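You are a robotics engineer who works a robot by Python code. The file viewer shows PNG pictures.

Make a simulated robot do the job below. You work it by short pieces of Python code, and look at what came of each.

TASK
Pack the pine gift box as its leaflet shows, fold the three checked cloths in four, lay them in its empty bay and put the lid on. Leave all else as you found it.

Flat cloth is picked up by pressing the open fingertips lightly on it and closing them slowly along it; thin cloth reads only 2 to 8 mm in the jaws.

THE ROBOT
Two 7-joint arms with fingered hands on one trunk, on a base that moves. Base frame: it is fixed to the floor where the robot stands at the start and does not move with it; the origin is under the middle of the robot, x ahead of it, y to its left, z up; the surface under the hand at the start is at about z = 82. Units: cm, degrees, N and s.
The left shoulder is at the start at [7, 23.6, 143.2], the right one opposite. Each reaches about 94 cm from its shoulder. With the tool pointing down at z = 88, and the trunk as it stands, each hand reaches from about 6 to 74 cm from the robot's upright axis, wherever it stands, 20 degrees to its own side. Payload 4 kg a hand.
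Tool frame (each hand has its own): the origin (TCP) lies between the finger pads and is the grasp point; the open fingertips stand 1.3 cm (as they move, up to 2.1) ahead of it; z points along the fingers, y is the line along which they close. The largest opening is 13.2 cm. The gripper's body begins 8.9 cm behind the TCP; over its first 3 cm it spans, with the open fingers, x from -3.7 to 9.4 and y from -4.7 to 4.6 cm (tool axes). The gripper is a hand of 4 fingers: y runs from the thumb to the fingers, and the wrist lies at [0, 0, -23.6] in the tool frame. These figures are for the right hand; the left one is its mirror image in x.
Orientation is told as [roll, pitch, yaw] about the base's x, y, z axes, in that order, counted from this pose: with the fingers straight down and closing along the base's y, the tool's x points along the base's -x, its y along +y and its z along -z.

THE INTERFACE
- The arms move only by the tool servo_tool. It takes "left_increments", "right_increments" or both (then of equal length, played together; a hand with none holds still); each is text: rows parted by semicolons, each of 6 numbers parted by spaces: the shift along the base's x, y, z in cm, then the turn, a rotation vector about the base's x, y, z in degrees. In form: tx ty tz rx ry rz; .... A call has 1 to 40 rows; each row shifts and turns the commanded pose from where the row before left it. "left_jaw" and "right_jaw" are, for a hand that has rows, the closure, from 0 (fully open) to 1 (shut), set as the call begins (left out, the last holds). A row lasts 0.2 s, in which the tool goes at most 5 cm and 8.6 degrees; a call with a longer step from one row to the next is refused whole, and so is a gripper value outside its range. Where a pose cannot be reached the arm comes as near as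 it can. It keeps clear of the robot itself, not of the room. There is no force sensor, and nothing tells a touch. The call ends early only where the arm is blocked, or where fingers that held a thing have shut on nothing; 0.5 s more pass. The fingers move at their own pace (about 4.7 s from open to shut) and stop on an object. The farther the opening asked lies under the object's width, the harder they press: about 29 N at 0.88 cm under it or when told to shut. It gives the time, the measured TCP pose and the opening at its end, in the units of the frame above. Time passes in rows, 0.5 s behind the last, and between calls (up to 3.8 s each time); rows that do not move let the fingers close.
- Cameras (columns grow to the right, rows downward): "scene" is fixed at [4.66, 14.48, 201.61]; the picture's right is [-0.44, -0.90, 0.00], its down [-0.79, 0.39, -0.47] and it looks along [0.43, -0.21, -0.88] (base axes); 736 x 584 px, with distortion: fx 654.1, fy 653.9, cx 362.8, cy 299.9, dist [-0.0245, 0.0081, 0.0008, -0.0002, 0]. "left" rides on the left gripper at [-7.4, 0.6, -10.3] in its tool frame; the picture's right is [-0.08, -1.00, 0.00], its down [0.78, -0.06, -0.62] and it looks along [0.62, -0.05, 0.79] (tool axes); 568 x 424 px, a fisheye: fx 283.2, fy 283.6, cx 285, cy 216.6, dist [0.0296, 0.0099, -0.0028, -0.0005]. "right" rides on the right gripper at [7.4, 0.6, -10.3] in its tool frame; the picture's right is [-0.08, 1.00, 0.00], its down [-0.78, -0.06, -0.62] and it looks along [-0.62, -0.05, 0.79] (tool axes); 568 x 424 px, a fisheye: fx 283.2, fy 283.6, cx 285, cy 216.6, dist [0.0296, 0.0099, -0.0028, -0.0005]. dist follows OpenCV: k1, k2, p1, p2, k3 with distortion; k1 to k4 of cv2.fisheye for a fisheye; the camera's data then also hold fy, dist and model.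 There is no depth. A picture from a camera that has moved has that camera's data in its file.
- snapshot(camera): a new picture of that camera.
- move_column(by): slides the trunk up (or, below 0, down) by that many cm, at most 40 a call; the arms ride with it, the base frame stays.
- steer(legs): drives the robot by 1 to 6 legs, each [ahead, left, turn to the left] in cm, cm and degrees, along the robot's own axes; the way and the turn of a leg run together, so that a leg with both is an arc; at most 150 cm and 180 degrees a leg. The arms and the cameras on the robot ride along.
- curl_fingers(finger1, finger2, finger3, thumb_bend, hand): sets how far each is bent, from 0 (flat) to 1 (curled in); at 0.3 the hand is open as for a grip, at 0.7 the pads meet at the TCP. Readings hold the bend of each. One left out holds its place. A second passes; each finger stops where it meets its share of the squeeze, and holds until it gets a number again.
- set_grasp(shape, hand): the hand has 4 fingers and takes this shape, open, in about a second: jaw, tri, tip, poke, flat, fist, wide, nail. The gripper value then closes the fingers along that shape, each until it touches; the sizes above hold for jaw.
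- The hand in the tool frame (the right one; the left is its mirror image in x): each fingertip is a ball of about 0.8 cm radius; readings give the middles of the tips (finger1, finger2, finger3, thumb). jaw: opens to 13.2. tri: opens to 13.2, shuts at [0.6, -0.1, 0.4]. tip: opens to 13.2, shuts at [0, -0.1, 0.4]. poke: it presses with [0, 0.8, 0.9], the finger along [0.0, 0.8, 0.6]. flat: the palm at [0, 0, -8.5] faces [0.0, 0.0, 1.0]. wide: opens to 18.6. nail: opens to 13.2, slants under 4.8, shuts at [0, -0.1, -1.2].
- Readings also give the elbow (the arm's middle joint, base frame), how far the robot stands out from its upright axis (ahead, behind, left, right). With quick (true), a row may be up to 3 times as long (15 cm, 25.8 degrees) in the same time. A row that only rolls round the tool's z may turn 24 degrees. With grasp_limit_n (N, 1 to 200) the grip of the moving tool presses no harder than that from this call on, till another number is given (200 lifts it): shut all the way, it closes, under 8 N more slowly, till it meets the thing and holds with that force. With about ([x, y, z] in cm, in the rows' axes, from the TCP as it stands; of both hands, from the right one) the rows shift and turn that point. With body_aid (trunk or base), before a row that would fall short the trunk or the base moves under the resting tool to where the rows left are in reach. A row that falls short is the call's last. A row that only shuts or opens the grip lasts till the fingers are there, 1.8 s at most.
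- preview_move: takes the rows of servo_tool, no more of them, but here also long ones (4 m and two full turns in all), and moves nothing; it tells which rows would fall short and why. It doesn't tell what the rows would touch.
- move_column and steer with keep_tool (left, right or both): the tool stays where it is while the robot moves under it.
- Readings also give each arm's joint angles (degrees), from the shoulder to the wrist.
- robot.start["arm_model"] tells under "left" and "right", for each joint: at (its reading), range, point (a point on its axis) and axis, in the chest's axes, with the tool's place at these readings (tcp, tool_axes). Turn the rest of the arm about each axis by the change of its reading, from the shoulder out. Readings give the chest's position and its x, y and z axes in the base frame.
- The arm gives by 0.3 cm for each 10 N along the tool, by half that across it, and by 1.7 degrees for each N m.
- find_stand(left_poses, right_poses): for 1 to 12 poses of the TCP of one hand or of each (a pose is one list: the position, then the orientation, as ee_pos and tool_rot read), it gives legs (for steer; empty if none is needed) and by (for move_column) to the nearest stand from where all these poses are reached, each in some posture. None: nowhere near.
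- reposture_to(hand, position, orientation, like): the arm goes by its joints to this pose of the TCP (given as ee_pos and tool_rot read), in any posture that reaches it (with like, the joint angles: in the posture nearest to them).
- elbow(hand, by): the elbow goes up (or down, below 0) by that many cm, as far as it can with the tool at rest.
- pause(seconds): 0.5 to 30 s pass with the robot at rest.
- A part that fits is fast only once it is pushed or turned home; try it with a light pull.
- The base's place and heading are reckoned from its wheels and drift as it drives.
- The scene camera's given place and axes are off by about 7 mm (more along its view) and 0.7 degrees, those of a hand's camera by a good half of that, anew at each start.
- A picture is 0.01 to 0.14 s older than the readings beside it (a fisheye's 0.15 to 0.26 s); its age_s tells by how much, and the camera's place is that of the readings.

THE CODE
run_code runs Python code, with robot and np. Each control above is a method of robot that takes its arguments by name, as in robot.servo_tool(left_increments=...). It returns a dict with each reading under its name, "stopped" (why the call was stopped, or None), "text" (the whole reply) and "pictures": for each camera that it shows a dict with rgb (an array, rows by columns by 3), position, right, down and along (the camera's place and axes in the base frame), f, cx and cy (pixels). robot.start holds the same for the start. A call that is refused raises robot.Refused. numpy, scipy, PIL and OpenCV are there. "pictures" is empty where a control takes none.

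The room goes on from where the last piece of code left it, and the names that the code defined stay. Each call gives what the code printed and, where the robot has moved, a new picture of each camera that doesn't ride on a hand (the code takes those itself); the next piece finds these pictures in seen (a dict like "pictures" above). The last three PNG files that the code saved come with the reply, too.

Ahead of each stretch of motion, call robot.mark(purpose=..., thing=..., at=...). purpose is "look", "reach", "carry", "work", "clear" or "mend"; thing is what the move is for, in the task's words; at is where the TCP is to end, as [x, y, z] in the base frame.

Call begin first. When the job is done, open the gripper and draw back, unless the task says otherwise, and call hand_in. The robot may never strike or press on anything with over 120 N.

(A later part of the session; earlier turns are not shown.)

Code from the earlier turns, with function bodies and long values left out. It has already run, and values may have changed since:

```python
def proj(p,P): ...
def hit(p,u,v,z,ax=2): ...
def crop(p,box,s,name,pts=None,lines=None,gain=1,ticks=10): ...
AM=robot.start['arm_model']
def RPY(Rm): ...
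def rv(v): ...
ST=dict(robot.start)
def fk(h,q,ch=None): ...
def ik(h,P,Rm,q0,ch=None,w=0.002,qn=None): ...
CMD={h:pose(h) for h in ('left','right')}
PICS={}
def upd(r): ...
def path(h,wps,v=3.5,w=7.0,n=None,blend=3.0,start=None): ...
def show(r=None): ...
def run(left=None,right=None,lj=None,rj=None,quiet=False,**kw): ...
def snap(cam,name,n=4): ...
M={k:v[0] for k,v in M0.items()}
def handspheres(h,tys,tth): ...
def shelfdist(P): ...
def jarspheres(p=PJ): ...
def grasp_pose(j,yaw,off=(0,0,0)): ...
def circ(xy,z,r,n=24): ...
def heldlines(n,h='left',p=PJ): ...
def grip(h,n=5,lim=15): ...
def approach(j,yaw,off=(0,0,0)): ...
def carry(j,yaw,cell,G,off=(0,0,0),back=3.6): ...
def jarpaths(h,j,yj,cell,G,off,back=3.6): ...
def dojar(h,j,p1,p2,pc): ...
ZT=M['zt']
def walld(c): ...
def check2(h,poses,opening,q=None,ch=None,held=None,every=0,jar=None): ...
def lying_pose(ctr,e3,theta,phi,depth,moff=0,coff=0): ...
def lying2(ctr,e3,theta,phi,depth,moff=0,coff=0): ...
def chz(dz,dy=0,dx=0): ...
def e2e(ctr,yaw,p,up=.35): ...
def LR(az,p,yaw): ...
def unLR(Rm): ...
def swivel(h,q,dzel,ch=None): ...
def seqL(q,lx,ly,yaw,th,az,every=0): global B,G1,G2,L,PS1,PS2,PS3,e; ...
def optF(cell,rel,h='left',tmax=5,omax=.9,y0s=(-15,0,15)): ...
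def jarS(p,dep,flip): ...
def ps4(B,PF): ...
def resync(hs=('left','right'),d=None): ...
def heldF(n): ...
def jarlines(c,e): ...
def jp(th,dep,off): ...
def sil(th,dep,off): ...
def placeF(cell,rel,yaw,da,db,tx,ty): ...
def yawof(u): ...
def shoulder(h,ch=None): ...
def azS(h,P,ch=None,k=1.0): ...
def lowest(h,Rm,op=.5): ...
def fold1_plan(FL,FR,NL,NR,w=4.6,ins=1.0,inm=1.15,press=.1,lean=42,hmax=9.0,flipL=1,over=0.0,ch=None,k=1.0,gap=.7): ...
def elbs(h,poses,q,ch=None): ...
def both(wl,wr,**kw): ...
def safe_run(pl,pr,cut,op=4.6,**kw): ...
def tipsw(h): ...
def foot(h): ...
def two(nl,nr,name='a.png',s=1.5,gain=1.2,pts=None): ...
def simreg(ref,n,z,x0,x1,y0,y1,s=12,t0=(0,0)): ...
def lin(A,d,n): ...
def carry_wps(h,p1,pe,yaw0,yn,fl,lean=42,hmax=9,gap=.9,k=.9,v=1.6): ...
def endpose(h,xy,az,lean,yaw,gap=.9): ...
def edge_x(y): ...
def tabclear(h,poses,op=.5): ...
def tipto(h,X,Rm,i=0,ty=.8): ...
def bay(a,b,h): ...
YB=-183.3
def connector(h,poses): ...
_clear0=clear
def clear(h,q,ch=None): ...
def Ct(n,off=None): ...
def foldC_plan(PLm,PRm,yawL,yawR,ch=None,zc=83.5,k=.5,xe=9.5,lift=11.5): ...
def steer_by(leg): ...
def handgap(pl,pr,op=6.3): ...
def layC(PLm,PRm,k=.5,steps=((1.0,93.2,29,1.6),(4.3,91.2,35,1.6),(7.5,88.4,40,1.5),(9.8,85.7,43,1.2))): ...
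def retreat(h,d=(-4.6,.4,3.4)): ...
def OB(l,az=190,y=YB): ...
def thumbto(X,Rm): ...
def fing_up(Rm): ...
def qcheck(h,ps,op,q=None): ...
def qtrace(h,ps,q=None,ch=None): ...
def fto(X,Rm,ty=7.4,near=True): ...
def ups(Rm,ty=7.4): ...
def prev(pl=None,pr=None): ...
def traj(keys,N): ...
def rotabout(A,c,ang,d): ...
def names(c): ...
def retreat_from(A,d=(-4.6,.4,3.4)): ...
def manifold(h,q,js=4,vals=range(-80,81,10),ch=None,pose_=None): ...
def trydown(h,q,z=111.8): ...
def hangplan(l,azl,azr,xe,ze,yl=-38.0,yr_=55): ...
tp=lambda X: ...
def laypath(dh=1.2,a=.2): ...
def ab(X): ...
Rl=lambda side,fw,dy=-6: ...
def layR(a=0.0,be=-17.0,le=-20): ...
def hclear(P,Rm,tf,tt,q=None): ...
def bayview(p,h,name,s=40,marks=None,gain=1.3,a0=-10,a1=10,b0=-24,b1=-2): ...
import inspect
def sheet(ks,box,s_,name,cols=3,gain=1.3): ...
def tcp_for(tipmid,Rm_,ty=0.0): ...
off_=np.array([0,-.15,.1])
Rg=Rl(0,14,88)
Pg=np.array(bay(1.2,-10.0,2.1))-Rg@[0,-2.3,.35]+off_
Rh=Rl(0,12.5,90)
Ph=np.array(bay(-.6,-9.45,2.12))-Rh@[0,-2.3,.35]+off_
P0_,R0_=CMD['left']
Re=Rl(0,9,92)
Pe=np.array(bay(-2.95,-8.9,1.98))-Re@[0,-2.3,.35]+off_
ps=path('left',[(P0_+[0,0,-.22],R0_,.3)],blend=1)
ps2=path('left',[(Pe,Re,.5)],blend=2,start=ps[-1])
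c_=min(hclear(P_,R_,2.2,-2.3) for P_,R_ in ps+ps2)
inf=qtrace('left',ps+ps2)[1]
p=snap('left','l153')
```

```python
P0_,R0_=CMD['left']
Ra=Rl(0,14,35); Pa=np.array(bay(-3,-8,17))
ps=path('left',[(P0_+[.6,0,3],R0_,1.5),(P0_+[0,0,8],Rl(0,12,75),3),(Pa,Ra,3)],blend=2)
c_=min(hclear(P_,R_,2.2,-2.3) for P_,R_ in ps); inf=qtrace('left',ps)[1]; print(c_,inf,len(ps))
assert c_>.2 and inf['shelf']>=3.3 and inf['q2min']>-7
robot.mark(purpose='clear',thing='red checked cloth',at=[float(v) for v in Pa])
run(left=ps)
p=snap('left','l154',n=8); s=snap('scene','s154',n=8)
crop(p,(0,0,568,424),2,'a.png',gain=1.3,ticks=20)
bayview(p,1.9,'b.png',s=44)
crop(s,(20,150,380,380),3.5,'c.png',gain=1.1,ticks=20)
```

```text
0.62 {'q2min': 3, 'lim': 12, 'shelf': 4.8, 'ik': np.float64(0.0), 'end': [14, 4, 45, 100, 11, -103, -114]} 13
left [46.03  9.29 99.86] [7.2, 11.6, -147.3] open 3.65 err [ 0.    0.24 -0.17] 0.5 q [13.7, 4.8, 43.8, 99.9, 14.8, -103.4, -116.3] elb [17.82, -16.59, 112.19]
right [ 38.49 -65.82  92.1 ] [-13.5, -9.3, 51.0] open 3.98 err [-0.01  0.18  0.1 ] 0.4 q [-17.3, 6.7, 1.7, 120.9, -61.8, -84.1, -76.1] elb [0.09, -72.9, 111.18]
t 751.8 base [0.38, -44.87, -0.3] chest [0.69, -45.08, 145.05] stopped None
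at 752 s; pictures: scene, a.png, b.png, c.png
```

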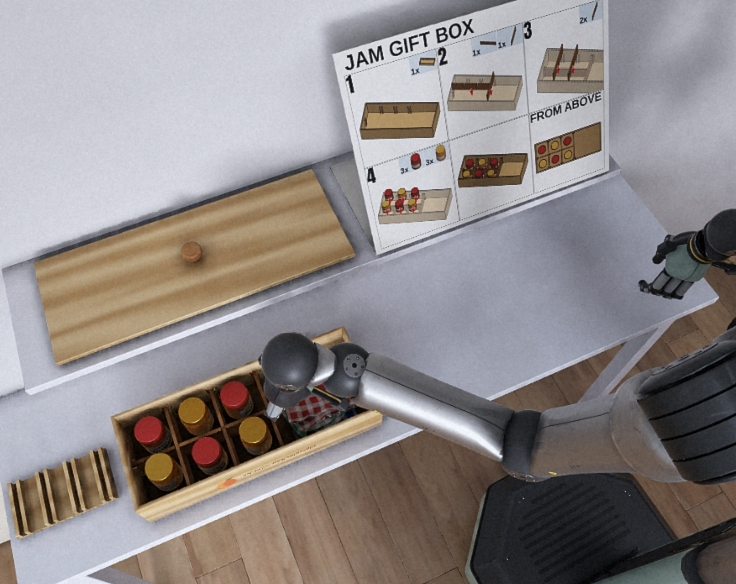

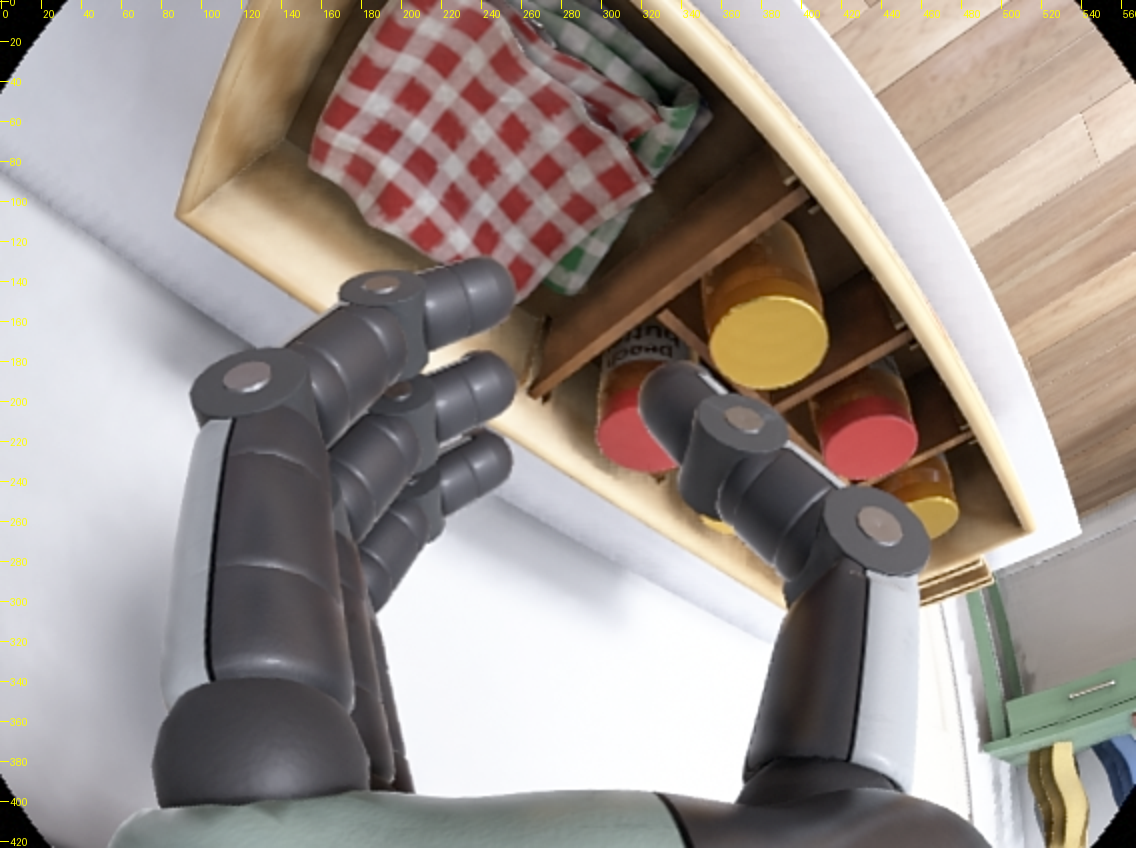

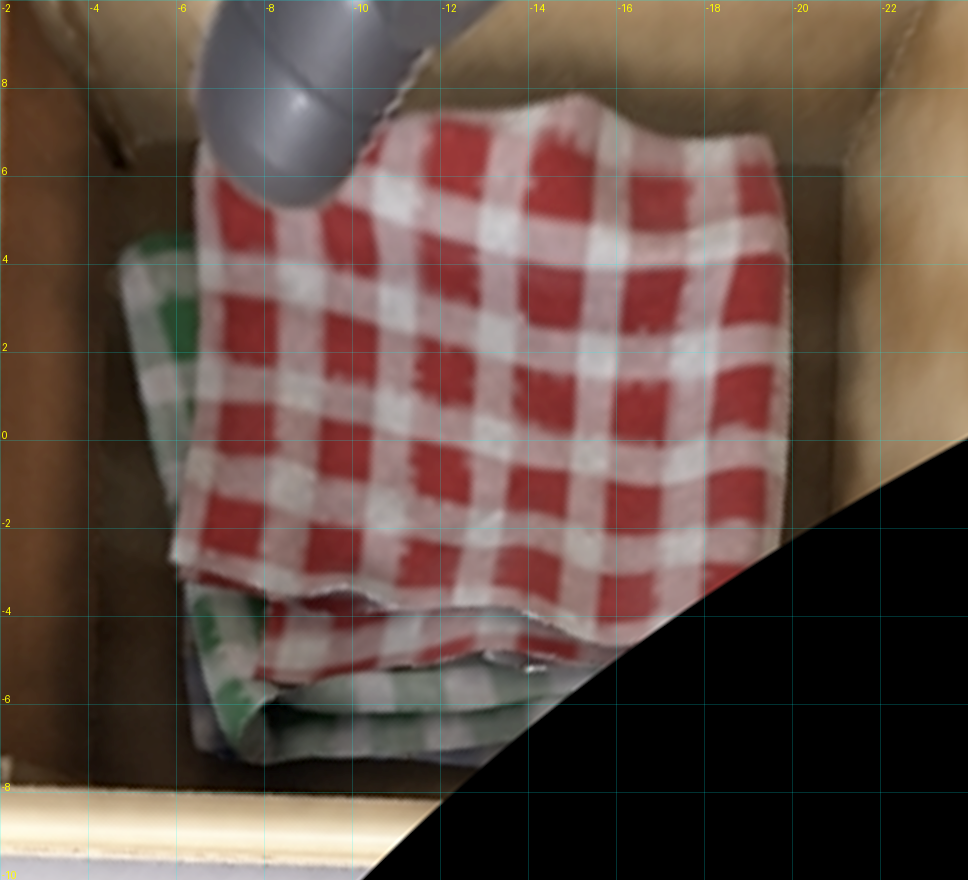

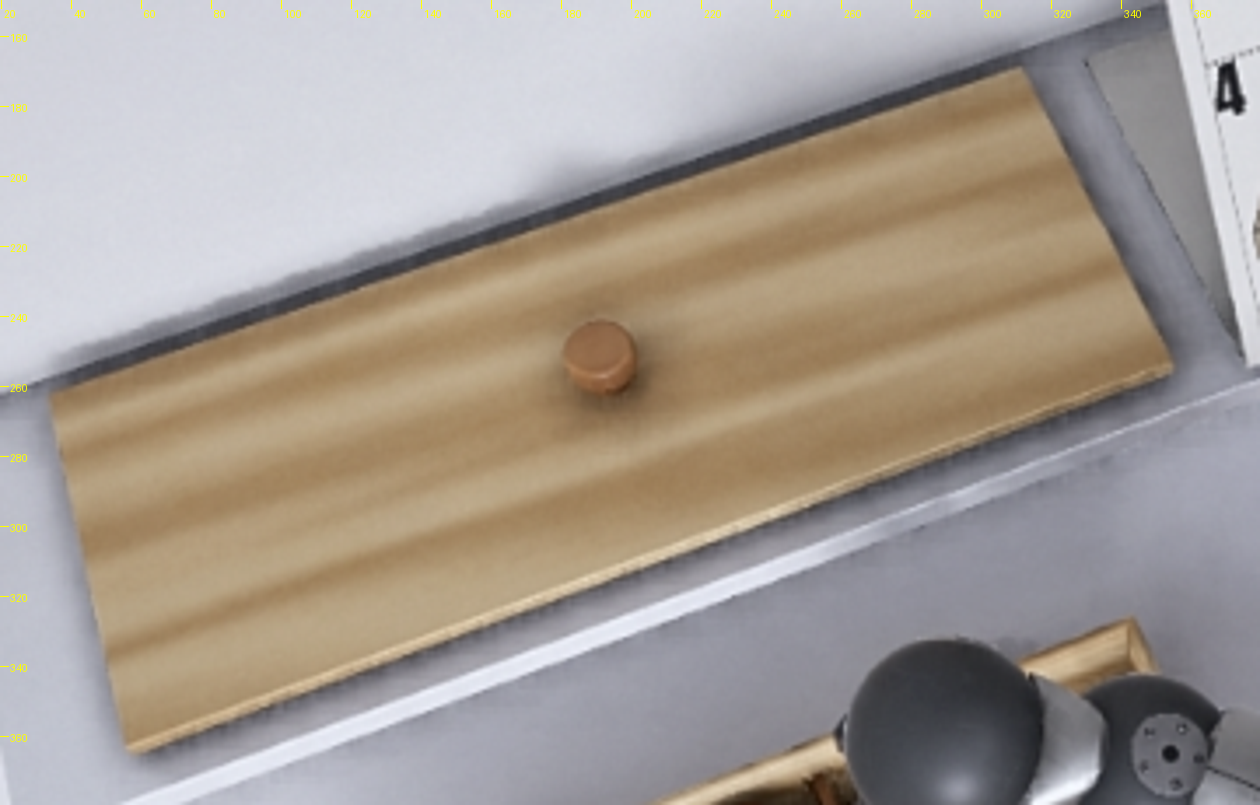

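```python
s=PICS['s154']
crop(s,(165,225,220,280),16,'a.png',gain=1.1,ticks=5)
cor={'BL':(33.8,261.3),'BR':(311.3,168.3),'FR':(354.3,253.3),'FL':(56,362.5)}
for z_ in (118,119,120):
    X={k:hit(s,*v,z_) for k,v in cor.items()}
    print(z_,{k:v[:2].round(1).tolist() for k,v in X.items()},[round(np.linalg.norm(X[a_]-X[b_]),2) for a_,b_ in (('BL','BR'),('FL','FR'),('BL','FL'),('BR','FR'))],np.mean(list(X.values()),0))
c_=np.mean([hit(s,*v,119) for v in cor.values()],0); print(proj(s,c_),[proj(s,c_+[0,0,h_]).round(1) for h_ in (1,2,3)])
print(AM['left']['range'])
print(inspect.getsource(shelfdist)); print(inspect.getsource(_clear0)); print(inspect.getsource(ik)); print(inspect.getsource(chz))
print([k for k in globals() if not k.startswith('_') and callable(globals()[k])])
```

```text
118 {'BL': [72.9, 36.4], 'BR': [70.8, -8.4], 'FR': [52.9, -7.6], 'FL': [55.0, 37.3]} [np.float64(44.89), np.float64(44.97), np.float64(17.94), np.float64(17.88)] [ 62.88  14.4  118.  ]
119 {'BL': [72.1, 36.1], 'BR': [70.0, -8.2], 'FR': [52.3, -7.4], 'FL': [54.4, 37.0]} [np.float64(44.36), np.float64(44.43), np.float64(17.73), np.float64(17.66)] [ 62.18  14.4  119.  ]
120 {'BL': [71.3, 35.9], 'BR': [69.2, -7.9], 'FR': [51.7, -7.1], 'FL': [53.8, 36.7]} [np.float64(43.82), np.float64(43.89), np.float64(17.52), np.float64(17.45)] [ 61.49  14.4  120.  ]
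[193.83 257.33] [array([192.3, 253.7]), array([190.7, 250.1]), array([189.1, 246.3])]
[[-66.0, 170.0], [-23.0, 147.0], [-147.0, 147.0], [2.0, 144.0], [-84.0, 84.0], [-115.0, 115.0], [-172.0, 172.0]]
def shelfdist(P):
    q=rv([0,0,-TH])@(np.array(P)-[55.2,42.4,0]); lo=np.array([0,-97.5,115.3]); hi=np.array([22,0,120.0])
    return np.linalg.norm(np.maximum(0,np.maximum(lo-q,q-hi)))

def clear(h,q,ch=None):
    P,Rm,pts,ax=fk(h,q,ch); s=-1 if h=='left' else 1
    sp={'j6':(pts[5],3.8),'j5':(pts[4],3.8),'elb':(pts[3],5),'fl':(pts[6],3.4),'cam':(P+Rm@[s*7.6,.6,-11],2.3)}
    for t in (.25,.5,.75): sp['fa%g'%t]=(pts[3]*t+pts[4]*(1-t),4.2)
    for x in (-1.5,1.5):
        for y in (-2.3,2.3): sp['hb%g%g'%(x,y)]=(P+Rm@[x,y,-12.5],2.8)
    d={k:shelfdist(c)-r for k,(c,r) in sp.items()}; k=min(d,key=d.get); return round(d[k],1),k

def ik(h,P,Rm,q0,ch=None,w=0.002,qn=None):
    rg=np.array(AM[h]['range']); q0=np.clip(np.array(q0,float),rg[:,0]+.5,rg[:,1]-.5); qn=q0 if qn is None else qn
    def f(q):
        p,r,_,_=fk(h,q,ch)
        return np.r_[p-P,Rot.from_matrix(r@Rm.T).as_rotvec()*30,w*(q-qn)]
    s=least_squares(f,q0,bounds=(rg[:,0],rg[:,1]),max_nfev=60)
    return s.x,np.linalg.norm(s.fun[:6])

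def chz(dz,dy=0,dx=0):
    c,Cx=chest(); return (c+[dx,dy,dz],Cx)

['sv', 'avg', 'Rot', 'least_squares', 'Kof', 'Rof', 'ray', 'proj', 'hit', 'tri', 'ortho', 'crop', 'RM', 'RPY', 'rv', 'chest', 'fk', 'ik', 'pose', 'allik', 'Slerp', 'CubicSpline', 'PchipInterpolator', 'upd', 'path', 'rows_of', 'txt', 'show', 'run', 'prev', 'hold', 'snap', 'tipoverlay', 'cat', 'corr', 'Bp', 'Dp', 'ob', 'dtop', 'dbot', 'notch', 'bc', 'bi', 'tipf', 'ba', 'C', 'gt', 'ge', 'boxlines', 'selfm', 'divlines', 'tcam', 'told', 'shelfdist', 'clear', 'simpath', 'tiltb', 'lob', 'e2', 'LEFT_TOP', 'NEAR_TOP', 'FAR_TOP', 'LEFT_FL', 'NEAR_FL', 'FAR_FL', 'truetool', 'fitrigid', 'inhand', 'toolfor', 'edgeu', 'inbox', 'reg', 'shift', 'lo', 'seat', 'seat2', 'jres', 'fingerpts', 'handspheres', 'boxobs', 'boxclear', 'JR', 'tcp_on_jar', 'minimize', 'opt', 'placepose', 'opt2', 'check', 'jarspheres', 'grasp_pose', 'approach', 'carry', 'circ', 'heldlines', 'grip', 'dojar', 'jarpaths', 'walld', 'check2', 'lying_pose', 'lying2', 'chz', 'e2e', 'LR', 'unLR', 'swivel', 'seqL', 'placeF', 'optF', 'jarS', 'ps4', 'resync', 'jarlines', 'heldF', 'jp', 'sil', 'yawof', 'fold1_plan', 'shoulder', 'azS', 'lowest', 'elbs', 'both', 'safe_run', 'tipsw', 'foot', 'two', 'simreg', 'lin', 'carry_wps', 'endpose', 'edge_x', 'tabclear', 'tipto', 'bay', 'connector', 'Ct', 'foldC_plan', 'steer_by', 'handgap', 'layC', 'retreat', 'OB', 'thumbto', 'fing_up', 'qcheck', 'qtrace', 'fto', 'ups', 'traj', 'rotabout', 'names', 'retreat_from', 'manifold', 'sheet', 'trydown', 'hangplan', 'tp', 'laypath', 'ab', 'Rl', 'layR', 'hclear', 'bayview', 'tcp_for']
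at 752 s; pictures: a.png
```

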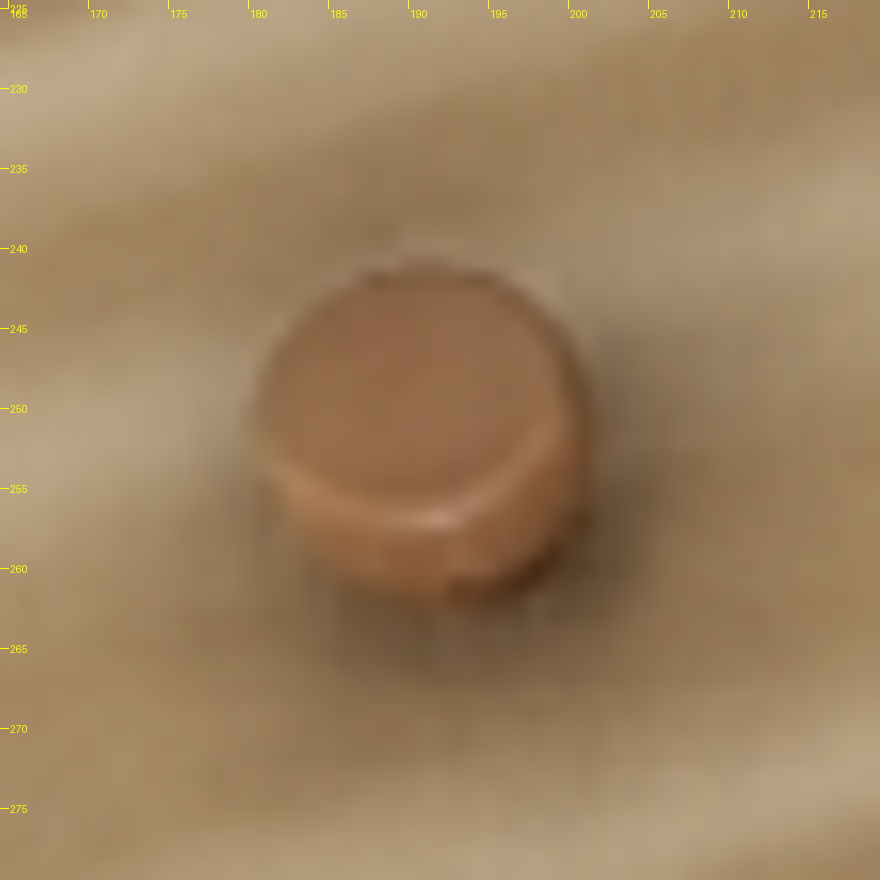

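```python
K0=np.array([64.5,14.4,120.3]); K1=np.array([M['bx'],M['by'],ZT+8.8+.8+1.6])
def lidpath(Rh,K0=K0,K1=K1,xo=41.0):
    return [(K0+[0,0,2.2],Rh,1.5),(np.array([xo+4,15.5,K0[2]+2.5]),Rh,3),(np.array([xo,16,K0[2]+1]),Rh,3),(np.array([xo,16.8,107]),Rh,3),(K1+[0,0,5],Rh,3),(K1,Rh,1)]
res=[]
for az in (180,200,215):
  for lean in (14,18,22,26):
    for dy in (0,20,40):
        Rh=LR(az,lean,YB+dy)
        ps=path('left',[(np.array([42,12,112]),Rh),(np.array([46,13,126]),Rh),(K0+[-2,0,6],Rh),(K0,Rh)]+lidpath(Rh),v=4,w=8,blend=1)[::2]
        q_,inf=qtrace('left',ps)
        print(az,lean,dy,{k:v for k,v in inf.items()})
```

```text
180 14 0 {'q2min': 5, 'lim': 0, 'shelf': 2.6, 'ik': np.float64(9.4), 'end': [23, 12, 53, 74, 1, -89, -148]}
180 14 20 {'q2min': 6, 'lim': 0, 'shelf': 2.7, 'ik': np.float64(9.4), 'end': [23, 12, 53, 73, 1, -89, -128]}
180 14 40 {'q2min': 6, 'lim': 0, 'shelf': 3.3, 'ik': np.float64(9.4), 'end': [23, 12, 53, 73, 1, -89, -108]}
180 18 0 {'q2min': 5, 'lim': 0, 'shelf': 3.4, 'ik': np.float64(8.4), 'end': [24, 10, 57, 76, 1, -88, -152]}
180 18 20 {'q2min': 5, 'lim': 0, 'shelf': 3.7, 'ik': np.float64(8.3), 'end': [24, 10, 58, 76, 1, -87, -132]}
180 18 40 {'q2min': 5, 'lim': 0, 'shelf': 4.4, 'ik': np.float64(8.3), 'end': [24, 10, 58, 76, 1, -87, -112]}
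180 22 0 {'q2min': 3, 'lim': 0, 'shelf': 4.6, 'ik': np.float64(7.7), 'end': [26, 7, 63, 77, 0, -85, -156]}
180 22 20 {'q2min': 5, 'lim': 0, 'shelf': 4.7, 'ik': np.float64(7.4), 'end': [26, 7, 63, 77, 0, -85, -136]}
180 22 40 {'q2min': 5, 'lim': 0, 'shelf': 5.2, 'ik': np.float64(7.4), 'end': [26, 7, 63, 77, 0, -85, -116]}
180 26 0 {'q2min': 1, 'lim': 0, 'shelf': 5.1, 'ik': np.float64(6.7), 'end': [28, 5, 69, 79, 0, -84, -162]}
180 26 20 {'q2min': 3, 'lim': 0, 'shelf': 5.3, 'ik': np.float64(6.4), 'end': [28, 5, 69, 79, 0, -84, -142]}
180 26 40 {'q2min': 3, 'lim': 0, 'shelf': 5.4, 'ik': np.float64(6.4), 'end': [28, 5, 69, 79, 0, -84, -122]}
200 14 0 {'q2min': 5, 'lim': 0, 'shelf': 2.3, 'ik': np.float64(8.6), 'end': [20, 12, 48, 77, 1, -86, -144]}
200 14 20 {'q2min': 6, 'lim': 0, 'shelf': 2.4, 'ik': np.float64(8.3), 'end': [20, 12, 48, 77, 1, -86, -124]}
200 14 40 {'q2min': 6, 'lim': 0, 'shelf': 3.0, 'ik': np.float64(8.3), 'end': [20, 12, 48, 77, 1, -86, -104]}
200 18 0 {'q2min': 5, 'lim': 0, 'shelf': 3.2, 'ik': np.float64(7.3), 'end': [19, 9, 51, 79, 1, -83, -147]}
200 18 20 {'q2min': 5, 'lim': 0, 'shelf': 3.3, 'ik': np.float64(6.9), 'end': [19, 9, 51, 79, 1, -83, -127]}
200 18 40 {'q2min': 5, 'lim': 0, 'shelf': 4.0, 'ik': np.float64(6.9), 'end': [19, 9, 51, 79, 1, -83, -107]}
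200 22 0 {'q2min': 5, 'lim': 0, 'shelf': 4.2, 'ik': np.float64(5.9), 'end': [20, 6, 55, 82, 1, -80, -151]}
200 22 20 {'q2min': 5, 'lim': 0, 'shelf': 4.3, 'ik': np.float64(5.5), 'end': [20, 6, 55, 82, 1, -80, -131]}
200 22 40 {'q2min': 5, 'lim': 0, 'shelf': 4.9, 'ik': np.float64(5.5), 'end': [20, 6, 55, 82, 1, -80, -111]}
200 26 0 {'q2min': 2, 'lim': 0, 'shelf': 5.1, 'ik': np.float64(4.5), 'end': [21, 2, 60, 84, 1, -77, -155]}
200 26 20 {'q2min': 2, 'lim': 0, 'shelf': 5.2, 'ik': np.float64(4.2), 'end': [21, 2, 60, 84, 1, -77, -135]}
200 26 40 {'q2min': 2, 'lim': 0, 'shelf': 5.4, 'ik': np.float64(4.2), 'end': [21, 2, 60, 84, 1, -77, -115]}
215 14 0 {'q2min': 6, 'lim': 0, 'shelf': 1.9, 'ik': np.float64(8.3), 'end': [17, 13, 43, 78, 2, -85, -140]}
215 14 20 {'q2min': 6, 'lim': 0, 'shelf': 2.0, 'ik': np.float64(7.9), 'end': [17, 13, 43, 78, 2, -85, -120]}
215 14 40 {'q2min': 6, 'lim': 0, 'shelf': 2.5, 'ik': np.float64(7.9), 'end': [17, 13, 43, 78, 2, -85, -100]}
215 18 0 {'q2min': 5, 'lim': 0, 'shelf': 2.7, 'ik': np.float64(6.8), 'end': [16, 11, 45, 81, 2, -82, -141]}
215 18 20 {'q2min': 6, 'lim': 0, 'shelf': 2.7, 'ik': np.float64(6.4), 'end': [16, 11, 45, 81, 2, -82, -121]}
215 18 40 {'q2min': 6, 'lim': 0, 'shelf': 3.3, 'ik': np.float64(6.4), 'end': [16, 11, 45, 81, 2, -82, -101]}
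215 22 0 {'q2min': 5, 'lim': 0, 'shelf': 3.5, 'ik': np.float64(5.2), 'end': [15, 8, 47, 84, 2, -78, -143]}
215 22 20 {'q2min': 5, 'lim': 0, 'shelf': 3.5, 'ik': np.float64(4.8), 'end': [15, 8, 47, 84, 2, -78, -123]}
215 22 40 {'q2min': 5, 'lim': 0, 'shelf': 4.2, 'ik': np.float64(4.8), 'end': [15, 8, 47, 84, 2, -78, -103]}
215 26 0 {'q2min': 4, 'lim': 0, 'shelf': 4.4, 'ik': np.float64(3.5), 'end': [14, 5, 49, 86, 2, -74, -146]}
215 26 20 {'q2min': 4, 'lim': 0, 'shelf': 4.4, 'ik': np.float64(3.3), 'end': [14, 5, 49, 86, 2, -74, -126]}
215 26 40 {'q2min': 4, 'lim': 0, 'shelf': 4.9, 'ik': np.float64(3.3), 'end': [14, 5, 49, 86, 2, -74, -106]}
at 752 s; pictures: none, as the robot has not moved
```

```python
def bestik(P_,R_,ch=None,n=12,seed=0):
    rs=np.random.RandomState(seed); rg=np.array(AM['left']['range']); out=[]
    for i in range(n):
        q0=np.array(ST['left_joint angles'],float) if i==0 else np.array([rs.uniform(0,110),rs.uniform(0,100),rs.uniform(-40,100),rs.uniform(30,110),rs.uniform(-60,60),rs.uniform(-110,-20),rs.uniform(-160,-20)])
        q_,e=ik('left',P_,R_,q0,ch); out.append((round(e,1),np.round(q_).astype(int).tolist()))
    return sorted(out)
for ch,nm in ((None,'here'),(chz(0,30),'dy30'),(chz(0,35,8),'dy35dx8')):
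  for az,lean in ((200,20),(200,30),(180,30)):
    Rh=LR(az,lean,YB+20)
    print(nm,az,lean)
    for P_ in (K0,K0+[-2,0,5],np.array([42,16,122.5]),np.array([42,16,110]),K1):
        q_,e=ik('left',P_,Rh,np.array(ST['left_joint angles'],float),ch); print('    ',P_,round(e,1),np.round(q_).astype(int).tolist(),fk('left',q_,ch)[2][3].round(0))
```

```text
here 200 20
     [ 64.5  14.4 120.3] 0.0 [45, 23, 25, 75, 8, -105, -114] [ 32.  -7. 125.]
     [ 62.5  14.4 125.3] 0.0 [47, 25, 24, 80, 7, -112, -114] [ 32.  -6. 126.]
     [ 42.   16.  122.5] 5.6 [24, 13, 52, 115, 0, -115, -127] [ 23. -11. 115.]
     [ 42  16 110] 0.0 [17, 10, 53, 109, 9, -111, -135] [ 19. -13. 113.]
     [49.48 16.86 93.46] 0.0 [20, 7, 53, 81, 2, -82, -130] [ 21. -15. 114.]
here 200 30
     [ 64.5  14.4 120.3] 0.0 [40, 18, 30, 85, 9, -98, -118] [ 30.  -9. 122.]
     [ 62.5  14.4 125.3] 0.0 [42, 20, 30, 89, 8, -106, -117] [ 31.  -8. 123.]
     [ 42.   16.  122.5] 2.5 [28, 9, 58, 120, 0, -115, -133] [ 25. -14. 116.]
     [ 42  16 110] 0.0 [21, 1, 61, 114, 10, -103, -146] [ 21. -18. 113.]
     [49.48 16.86 93.46] 0.0 [21, 0, 65, 86, -8, -74, -132] [ 21. -19. 113.]
here 180 30
     [ 64.5  14.4 120.3] 0.0 [46, 16, 40, 80, 8, -102, -123] [ 33. -10. 124.]
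     [ 62.5  14.4 125.3] 0.0 [48, 18, 38, 84, 9, -110, -123] [ 33.  -9. 125.]
     [ 42.   16.  122.5] 5.6 [34, 7, 64, 115, 0, -115, -137] [ 27. -15. 117.]
     [ 42  16 110] 0.0 [27, 5, 67, 108, 11, -112, -151] [ 24. -16. 115.]
     [49.48 16.86 93.46] 0.0 [30, 3, 75, 80, -7, -83, -141] [ 25. -17. 116.]
dy30 200 20
     [ 64.5  14.4 120.3] 1.1 [34, 7, 0, 101, 0, -115, -76] [ 29.  12. 118.]
     [ 62.5  14.4 125.3] 4.7 [34, 7, 1, 106, 0, -115, -77] [ 29.  13. 118.]
     [ 42.   16.  122.5] 7.9 [-1, 3, 10, 144, 0, -115, -83] [ 10.  11. 110.]
     [ 42  16 110] 0.0 [-8, 4, 8, 139, 2, -113, -81] [  6.  11. 110.]
     [49.48 16.86 93.46] 0.0 [-6, 4, 1, 109, 25, -84, -98] [  7.  11. 110.]
dy30 200 30
     [ 64.5  14.4 120.3] 0.0 [30, 13, -7, 109, 9, -109, -77] [ 27.  15. 117.]
     [ 62.5  14.4 125.3] 1.1 [32, 10, -3, 113, 0, -115, -74] [ 28.  14. 118.]
     [ 42.   16.  122.5] 5.6 [2, 7, 8, 144, 0, -115, -80] [ 11.  13. 111.]
     [ 42  16 110] 0.0 [-17, 7, 6, 144, -2, -99, -74] [  0.  13. 111.]
     [49.48 16.86 93.46] 0.0 [-10, -5, 4, 112, 32, -69, -112] [  4.   6. 110.]
dy30 180 30
     [ 64.5  14.4 120.3] 0.0 [29, 4, 4, 109, 12, -109, -89] [ 27.  11. 116.]
     [ 62.5  14.4 125.3] 0.8 [32, 0, 9, 114, 0, -115, -83] [ 28.   9. 117.]
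     [ 42.   16.  122.5] 5.7 [6, -10, 20, 144, 0, -115, -96] [ 14.   4. 111.]
     [ 42  16 110] 0.0 [-11, -14, 19, 143, 10, -101, -107] [  4.   1. 111.]
     [49.48 16.86 93.46] 0.0 [-3, -23, 32, 113, -2, -73, -110] [  8.  -4. 112.]
dy35dx8 200 20
     [ 64.5  14.4 120.3] 4.4 [20, 7, -5, 120, 0, -115, -69] [ 30.  17. 114.]
     [ 62.5  14.4 125.3] 7.9 [19, 7, -4, 126, 0, -115, -70] [ 30.  17. 114.]
     [ 42.   16.  122.5] 12.7 [-6, 7, 1, 144, 0, -115, -72] [ 15.  18. 111.]
     [ 42  16 110] 3.9 [40, 59, -89, 144, 84, -115, -71] [ 29.  41. 130.]
     [49.48 16.86 93.46] 0.0 [-18, 14, -13, 122, 29, -83, -85] [  8.  21. 112.]
dy35dx8 200 30
     [ 64.5  14.4 120.3] 0.9 [20, 11, -10, 125, 0, -115, -64] [ 30.  20. 114.]
     [ 62.5  14.4 125.3] 4.3 [19, 11, -8, 131, 0, -115, -66] [ 29.  20. 114.]
     [ 42.   16.  122.5] 12.5 [-3, 10, -3, 144, -6, -115, -63] [ 17.  19. 111.]
     [ 42  16 110] 5.7 [-14, -23, 23, 144, -80, -102, -29] [ 10.   1. 113.]
     [49.48 16.86 93.46] 0.0 [-23, -13, -2, 122, 46, -61, -127] [  5.   5. 113.]
dy35dx8 180 30
     [ 64.5  14.4 120.3] 0.0 [19, 3, -1, 126, 7, -115, -78] [ 30.  15. 113.]
     [ 62.5  14.4 125.3] 3.5 [18, 0, 2, 132, 0, -115, -75] [ 29.  13. 113.]
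     [ 42.   16.  122.5] 12.6 [15, 52, -43, 144, 80, -115, -92] [ 24.  39. 124.]
     [ 42  16 110] 6.1 [-11, 39, -31, 144, 84, -97, -109] [ 13.  34. 117.]
     [49.48 16.86 93.46] 0.0 [-23, -23, 22, 124, -11, -68, -94] [  6.   1. 114.]
at 752 s; pictures: none, as the robot has not moved
```

```python
rg=np.array(AM['left']['range'])
for az,lean in ((200,20),(215,24)):
    Rh=LR(az,lean,YB+20)
    for P_ in (K0+[0,0,2],np.array([43,16,121.5]),K1):
        o=bestik(P_,Rh,n=25); o=[x for x in o if x[0]<.1]
        o.sort(key=lambda x:-np.minimum(np.array(x[1])-rg[:,0],rg[:,1]-np.array(x[1])).min())
        print(az,lean,P_,[(x[1],fk('left',np.array(x[1],float))[2][3].round(0).tolist()) for x in o[:3]])
print(robot.find_stand(left_poses=[list(map(float,P_))+list(map(float,RPY(LR(200,20,YB+20)))) for P_ in (K0+[0,0,2],np.array([43,16,121.5]),K1)]))
```

```text
200 20 [ 64.5  14.4 122.3] [([47, 23, 25, 75, 4, -107, -111], [32.0, -7.0, 126.0]), ([47, 23, 27, 75, -2, -107, -107], [32.0, -7.0, 126.0]), ([47, 23, 27, 75, -2, -107, -106], [32.0, -7.0, 126.0])]
200 20 [ 43.   16.  121.5] []
200 20 [49.48 16.86 93.46] [([15, 16, 52, 76, -46, -77, -81], [18.0, -10.0, 114.0]), ([15, 16, 52, 76, -46, -77, -80], [18.0, -10.0, 114.0]), ([14, 18, 51, 75, -50, -76, -76], [17.0, -9.0, 114.0])]
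215 24 [ 64.5  14.4 122.3] [([43, 23, 24, 80, -8, -104, -99], [31.0, -7.0, 124.0]), ([43, 24, 20, 80, 5, -104, -108], [31.0, -7.0, 124.0]), ([43, 24, 22, 80, -2, -104, -104], [31.0, -7.0, 124.0])]
215 24 [ 43.   16.  121.5] []
215 24 [49.48 16.86 93.46] [([7, 19, 42, 82, -40, -71, -75], [14.0, -8.0, 113.0]), ([7, 19, 42, 82, -40, -71, -74], [14.0, -8.0, 113.0]), ([7, 18, 42, 82, -39, -71, -77], [14.0, -9.0, 113.0])]
{'stopped': None, 'text': 'legs: [[7.5, 0.0, 0.0]]\nby: 0.0', 'legs': [[7.5, 0.0, 0.0]], 'by': 0.0, 'pictures': {}}
at 752 s; pictures: scene
```

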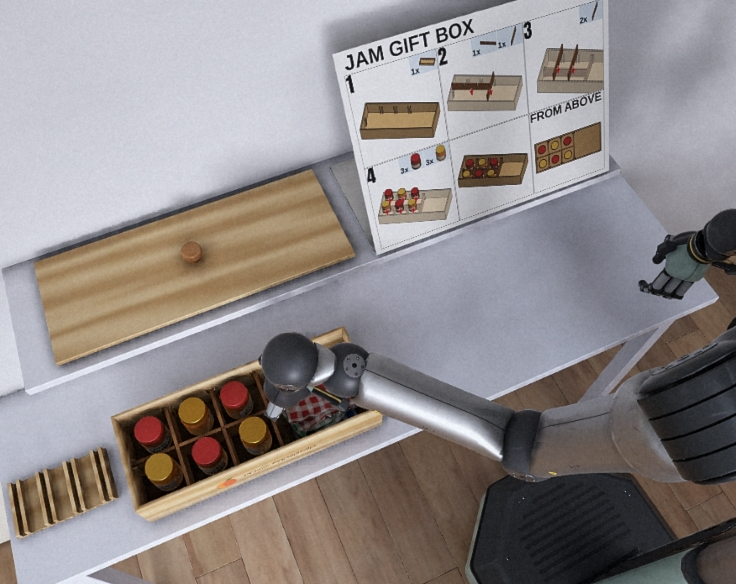

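```python
def lidcorn(Pk,Rlid=np.eye(3),yaw=-3.3,hk=1.65):
    Ry=Rlid@rv([0,0,yaw]); return np.array([Pk+Ry@[sx*9,sy*22.5,z_] for sx in (-1,1) for sy in np.linspace(-1,1,7) for z_ in (-hk,-hk-1.5)])
for az,lean,dy in ((212,24,32),(215,26,35),(212,28,32)):
    Rh=LR(az,lean,YB+dy)
    up=[(np.array([43,11,110]),LR(205,33,YB+35),4),(np.array([44,14,124]),LR(212,48,YB+dy),4),(np.array([54,13.5,126.5]),LR(212,38,YB+dy),3),(K0-Rh[:,2]*4.5,Rh,2.5),(K0,Rh,1)]
    ps=path('left',up); q_,inf=qtrace('left',ps); print(az,lean,dy,len(ps),inf, min(shelfdist(P_) for P_,R_ in ps[:14]))
    for ym in (26,30):
        car=[(K0+[-.3,0,1.8],Rh,1.2),(np.array([53,(14.4+ym)/2+1,122.3]),Rh,3),(np.array([42.5,ym,122]),Rh,3),(np.array([42,ym-4,111]),Rh,3),(K1+[-1,1,7],Rh,3),(K1+[0,0,3],Rh,2)]
        ps2=path('left',car,start=(K0,Rh)); print('   ',ym,len(ps2),qtrace('left',ps2,q_)[1])
```

```text
212 24 32 22 {'q2min': -3, 'lim': 6, 'shelf': 4.9, 'ik': np.float64(0.0), 'end': [41, 24, 21, 80, 10, -102, -101]} 5.3870323668012645
    26 24 {'q2min': 6, 'lim': 1, 'shelf': 4.3, 'ik': np.float64(0.0), 'end': [16, 6, 49, 89, 8, -81, -120]}
    30 25 {'q2min': 6, 'lim': 4, 'shelf': 4.3, 'ik': np.float64(0.0), 'end': [16, 6, 49, 89, 8, -81, -119]}
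215 26 35 22 {'q2min': -3, 'lim': 7, 'shelf': 4.5, 'ik': np.float64(0.0), 'end': [39, 24, 20, 82, 11, -101, -97]} 5.352740091609405
    26 24 {'q2min': 5, 'lim': 2, 'shelf': 4.6, 'ik': np.float64(0.0), 'end': [15, 5, 48, 90, 9, -78, -117]}
    30 25 {'q2min': 5, 'lim': 5, 'shelf': 4.7, 'ik': np.float64(0.0), 'end': [15, 5, 48, 90, 9, -78, -116]}
212 28 32 22 {'q2min': -3, 'lim': 7, 'shelf': 4.1, 'ik': np.float64(0.0), 'end': [38, 22, 22, 84, 11, -99, -101]} 5.31874177215478
    26 24 {'q2min': 2, 'lim': 3, 'shelf': 4.3, 'ik': np.float64(0.0), 'end': [17, 2, 52, 91, 8, -77, -123]}
    30 25 {'q2min': 2, 'lim': 6, 'shelf': 4.3, 'ik': np.float64(0.0), 'end': [17, 2, 52, 91, 8, -77, -123]}
at 752 s; pictures: none, as the robot has not moved
```

```python
for dx,dyb in ((0,0),(-4,-4),(-3,-9),(0,-12),(-7,-3)):
  ch=chz(0,dyb,dx)
  for az,lean,dy in ((215,22,38),):
    Rh=LR(az,lean,YB+dy)
    up=[(np.array([43,11,110]),LR(205,33,YB+35),4),(np.array([44,14,124]),LR(212,46,YB+dy),4),(np.array([54,13.5,126.5]),LR(212,36,YB+dy),3),(K0-Rh[:,2]*4.5,Rh,2.5),(K0,Rh,1)]
    ps=path('left',up); q_,inf=qtrace('left',ps,ch=ch); print(dx,dyb,inf)
    for ym in (22,27):
        car=[(K0+[-.3,0,1.8],Rh,1.2),(np.array([53,(14.4+ym)/2+1,122.3]),Rh,3),(np.array([42.5,ym,122]),Rh,3),(np.array([42,ym-3,111]),Rh,3),(K1+[-1,1,7],Rh,3),(K1,Rh,2)]
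        ps2=path('left',car,start=(K0,Rh)); print('   ',ym,len(ps2),qtrace('left',ps2,q_,ch=ch)[1])
```

```text
0 0 {'q2min': -3, 'lim': 4, 'shelf': 5.4, 'ik': np.float64(0.0), 'end': [42, 25, 19, 78, 11, -104, -95]}
    22 24 {'q2min': 8, 'lim': 0, 'shelf': 4.1, 'ik': np.float64(1.4), 'end': [15, 8, 47, 84, 2, -78, -105]}
    27 25 {'q2min': 7, 'lim': 0, 'shelf': 4.1, 'ik': np.float64(0.0), 'end': [16, 7, 47, 84, 9, -78, -112]}
-4 -4 {'q2min': 3, 'lim': 11, 'shelf': 5.4, 'ik': np.float64(0.0), 'end': [53, 27, 17, 59, 11, -95, -97]}
    22 24 {'q2min': 14, 'lim': 3, 'shelf': 4.1, 'ik': np.float64(0.0), 'end': [23, 14, 46, 69, 9, -73, -113]}
    27 25 {'q2min': 14, 'lim': 7, 'shelf': 4.1, 'ik': np.float64(0.0), 'end': [23, 14, 46, 69, 9, -73, -113]}
-3 -9 {'q2min': 7, 'lim': 14, 'shelf': 5.4, 'ik': np.float64(0.0), 'end': [57, 31, 19, 50, 11, -90, -102]}
    22 24 {'q2min': 19, 'lim': 7, 'shelf': 4.1, 'ik': np.float64(0.0), 'end': [27, 19, 50, 60, 8, -71, -117]}
    27 25 {'q2min': 19, 'lim': 12, 'shelf': 4.1, 'ik': np.float64(0.0), 'end': [27, 19, 50, 60, 8, -71, -117]}
0 -12 {'q2min': 9, 'lim': 13, 'shelf': 5.4, 'ik': np.float64(0.0), 'end': [54, 33, 23, 53, 10, -92, -105]}
    22 24 {'q2min': 21, 'lim': 7, 'shelf': 4.1, 'ik': np.float64(0.0), 'end': [27, 21, 56, 59, 7, -71, -122]}
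    27 25 {'q2min': 21, 'lim': 13, 'shelf': 4.1, 'ik': np.float64(0.0), 'end': [27, 21, 56, 59, 7, -71, -121]}
-7 -3 {'q2min': 4, 'lim': 13, 'shelf': 5.4, 'ik': np.float64(0.0), 'end': [58, 27, 13, 51, 11, -91, -96]}
    22 24 {'q2min': 15, 'lim': 5, 'shelf': 4.1, 'ik': np.float64(0.0), 'end': [26, 15, 42, 64, 10, -71, -110]}
    27 25 {'q2min': 15, 'lim': 9, 'shelf': 4.1, 'ik': np.float64(0.0), 'end': [26, 15, 42, 64, 10, -71, -110]}
at 752 s; pictures: none, as the robot has not moved
```

```python
import itertools
out=[]
for (dx,dyb),(az,lean,dy) in itertools.product(((-3,-9),(-6,-5),(-4,-11),(-8,-3),(-1,-14)),((190,17,25),(198,18,30))):
    ch=chz(0,dyb,dx); Rh=LR(az,lean,YB+dy)
    q_,e=ik('left',K0,Rh,np.array([55,30,19,52,11,-95,-105.]),ch)
    for ym in (26,31):
        car=[(K0+[-.3,0,1.8],Rh,1.2),(np.array([53,(14.4+ym)/2+1,122.3]),Rh,3),(np.array([42.7,ym,121.8]),Rh,3),(np.array([42.5,ym-4,111]),Rh,3),(K1+[-1,1,6],Rh,3),(K1,Rh,2)]
        ps2=path('left',car,start=(K0,Rh)); inf=qtrace('left',ps2,q_,ch=ch)[1]
        print(dx,dyb,az,lean,ym,round(e,1),np.round(q_).astype(int).tolist(),inf)
```

```text
-3 -9 190 17 26 0.0 [66, 34, 23, 35, 4, -91, -112] {'q2min': 25, 'lim': 7, 'shelf': 3.8, 'ik': np.float64(0.0), 'end': [32, 25, 54, 49, 1, -76, -127]}
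-3 -9 190 17 31 0.0 [66, 34, 23, 35, 4, -91, -112] {'q2min': 25, 'lim': 15, 'shelf': 3.7, 'ik': np.float64(0.0), 'end': [32, 25, 54, 49, 0, -76, -126]}
-3 -9 198 18 26 0.0 [63, 33, 22, 40, 6, -91, -109] {'q2min': 23, 'lim': 8, 'shelf': 3.9, 'ik': np.float64(0.0), 'end': [31, 23, 53, 53, 4, -75, -124]}
-3 -9 198 18 31 0.0 [63, 33, 22, 40, 6, -91, -109] {'q2min': 23, 'lim': 15, 'shelf': 3.9, 'ik': np.float64(0.0), 'end': [31, 23, 53, 53, 3, -75, -123]}
-6 -5 190 17 26 0.0 [67, 30, 20, 36, 5, -90, -109] {'q2min': 21, 'lim': 5, 'shelf': 3.8, 'ik': np.float64(0.0), 'end': [32, 21, 49, 53, 3, -77, -124]}
-6 -5 190 17 31 0.0 [67, 30, 20, 36, 5, -90, -109] {'q2min': 21, 'lim': 12, 'shelf': 3.7, 'ik': np.float64(0.0), 'end': [32, 21, 49, 53, 2, -77, -123]}
-6 -5 198 18 26 0.0 [64, 29, 19, 40, 8, -91, -106] {'q2min': 19, 'lim': 6, 'shelf': 3.9, 'ik': np.float64(0.0), 'end': [31, 19, 48, 56, 6, -75, -121]}
-6 -5 198 18 31 0.0 [64, 29, 19, 40, 8, -91, -106] {'q2min': 19, 'lim': 12, 'shelf': 3.9, 'ik': np.float64(0.0), 'end': [31, 19, 48, 56, 5, -75, -120]}
-4 -11 190 17 26 0.3 [81, 39, 15, 10, 0, -78, -110] {'q2min': 30, 'lim': 8, 'shelf': 3.8, 'ik': np.float64(0.2), 'end': [36, 31, 51, 38, -4, -71, -122]}
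-4 -11 190 17 31 0.3 [81, 39, 15, 10, 0, -78, -110] {'q2min': 31, 'lim': 8, 'shelf': 3.7, 'ik': np.float64(0.2), 'end': [35, 32, 51, 38, -7, -71, -119]}
-4 -11 198 18 26 0.0 [73, 37, 18, 23, 4, -83, -107] {'q2min': 28, 'lim': 12, 'shelf': 3.9, 'ik': np.float64(0.0), 'end': [35, 28, 52, 43, 1, -71, -122]}
-4 -11 198 18 31 0.0 [73, 37, 18, 23, 4, -83, -107] {'q2min': 28, 'lim': 21, 'shelf': 3.9, 'ik': np.float64(0.0), 'end': [34, 28, 51, 43, 0, -71, -121]}
-8 -3 190 17 26 0.0 [70, 29, 17, 31, 5, -88, -107] {'q2min': 20, 'lim': 5, 'shelf': 3.8, 'ik': np.float64(0.0), 'end': [33, 20, 46, 53, 4, -76, -122]}
-8 -3 190 17 31 0.0 [70, 29, 17, 31, 5, -88, -107] {'q2min': 20, 'lim': 11, 'shelf': 3.7, 'ik': np.float64(0.0), 'end': [33, 20, 46, 53, 3, -76, -121]}
-8 -3 198 18 26 0.0 [67, 28, 16, 36, 8, -89, -104] {'q2min': 18, 'lim': 6, 'shelf': 3.9, 'ik': np.float64(0.0), 'end': [32, 18, 45, 56, 7, -75, -118]}
-8 -3 198 18 31 0.0 [67, 28, 16, 36, 8, -89, -104] {'q2min': 18, 'lim': 12, 'shelf': 3.9, 'ik': np.float64(0.0), 'end': [32, 18, 45, 56, 6, -75, -118]}
-1 -14 190 17 26 0.1 [80, 42, 17, 11, 0, -79, -114] {'q2min': 34, 'lim': 8, 'shelf': 3.8, 'ik': np.float64(0.1), 'end': [36, 35, 55, 34, -4, -71, -127]}
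-1 -14 190 17 31 0.1 [80, 42, 17, 11, 0, -79, -114] {'q2min': 42, 'lim': 0, 'shelf': 3.3, 'ik': np.float64(1.4), 'end': [56, 46, 69, 2, 36, -47, -172]}
-1 -14 198 18 26 0.0 [70, 39, 21, 26, 3, -85, -111] {'q2min': 31, 'lim': 13, 'shelf': 3.9, 'ik': np.float64(0.0), 'end': [34, 32, 55, 40, 0, -70, -125]}
-1 -14 198 18 31 0.0 [70, 39, 21, 26, 3, -85, -111] {'q2min': 31, 'lim': 22, 'shelf': 3.9, 'ik': np.float64(0.0), 'end': [34, 32, 55, 40, -1, -70, -123]}
at 752 s; pictures: none, as the robot has not moved
```

```python
robot.mark(purpose='reach',thing='lid',at=[float(v) for v in K0])
steer_by([-2.5,-8,0])
r=upd(robot.set_grasp(shape='tri',hand='left')); show(); print(ST['left_fingertips'],ST['left_bend'],ST['left_shape'])
p=snap('left','l155',n=6); s=snap('scene','s155',n=6)
rim=[(bay(a1,b1,8.03),bay(a2,b2,8.03)) for (a1,b1),(a2,b2) in (((8.98,-22.47),(8.98,22.47)),((-8.98,-22.47),(-8.98,22.47)),((-8.98,-22.47),(8.98,-22.47)),((-8.98,22.47),(8.98,22.47)))]
crop(p,(0,0,568,424),2.2,'a.png',gain=1.1,ticks=20,lines=rim)
```

```text
left [ 43.6    1.09 100.01] [7.2, 11.7, -147.1] open 3.65 err [ 0.    0.24 -0.17] 0.5 q [13.6, 4.8, 43.7, 100.0, 14.9, -103.5, -116.0] elb [15.39, -24.52, 112.19]
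right [ 36.   -73.97  92.06] [-13.5, -9.4, 51.0] open 3.98 err [-0.01  0.18  0.1 ] 0.4 q [-17.3, 6.7, 1.7, 120.9, -61.9, -84.1, -76.1] elb [-2.28, -80.89, 111.2]
t 753.5 base [-1.81, -53.02, 0.1] chest [-1.8, -53.25, 145.06] stopped None
left [43.66  1.32 99.86] [7.3, 11.6, -147.1] open 13.13 err [ 0.06  0.47 -0.32] 0.5 q [13.6, 4.8, 43.7, 100.0, 14.8, -103.5, -116.1] elb [15.39, -24.52, 112.19]
right [ 36.08 -73.76  92.08] [-13.5, -9.3, 51.0] open 3.98 err [0.07 0.39 0.12] 0.3 q [-17.3, 6.7, 1.7, 120.9, -61.8, -84.1, -76.1] elb [-2.29, -80.81, 111.19]
t 754.4 base [-1.79, -52.98, 0.1] chest [-1.69, -53.0, 145.06] stopped None
[[-2.3, 7.15, 0.63], [-0.02, 7.18, 0.58], [2.32, 9.52, -0.54], [0.02, -7.17, 0.49]] [0.31, 0.31, 0.1, 0.32] tri
at 754 s; pictures: scene, a.png
```

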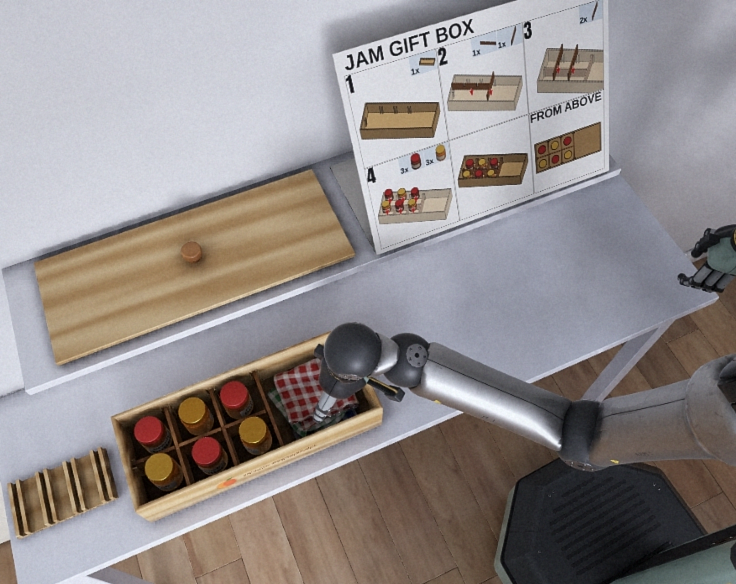

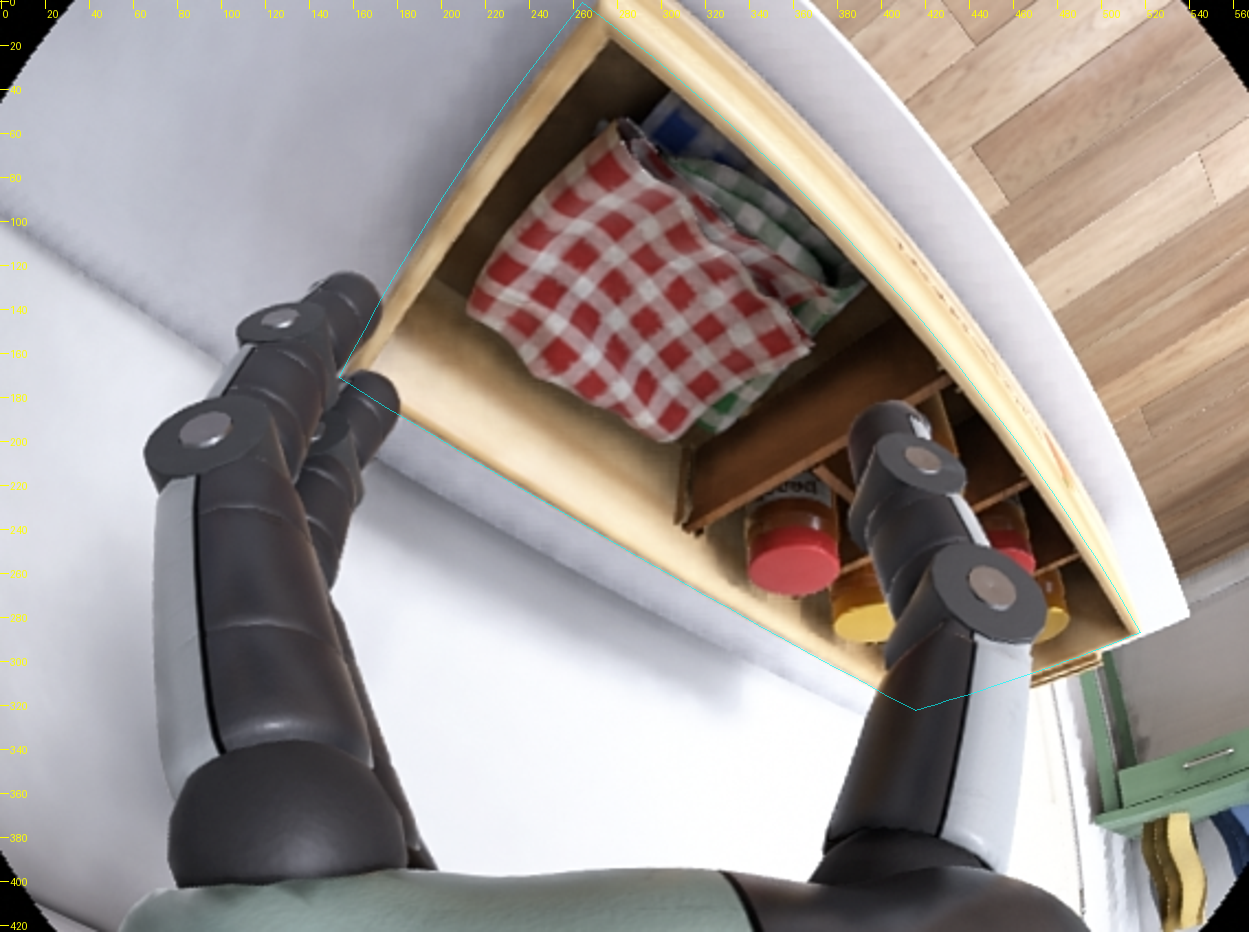

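```python
CMD['left']=(CMD['left'][0]+[.05,.23,-.16],CMD['left'][1]); CMD['right']=(CMD['right'][0]+[.08,.23,0],CMD['right'][1])
Rh=LR(198,18,YB+30)
up=[(np.array([43,7,111]),LR(205,30,YB+33),4),(np.array([45,12,123.5]),LR(208,44,YB+30),4),(np.array([54,13,125.5]),LR(204,38,YB+30),3)]
ps=path('left',up); q_,inf=qtrace('left',ps); print(len(ps),inf)
S_=handspheres('left',(7.2,7.2,9.5),-7.2)
print(min(min(shelfdist(P_+R_@c[:3])-c[3] for c in S_) for P_,R_ in ps))
ps2=path('left',[(K0-Rh[:,2]*4,Rh,2.5),(K0,Rh,1)],start=ps[-1]); print(qtrace('left',ps2,q_)[1])
print(prev(ps+ps2))
```

```text
13 {'q2min': 4, 'lim': 12, 'shelf': 6.8, 'ik': np.float64(0.0), 'end': [37, 19, 42, 97, 13, -102, -123]}
1.2881564701841846
{'q2min': 20, 'lim': 12, 'shelf': 6.2, 'ik': np.float64(0.0), 'end': [60, 31, 23, 47, 10, -94, -112]}
every row is in reach
at 754 s; pictures: scene
```

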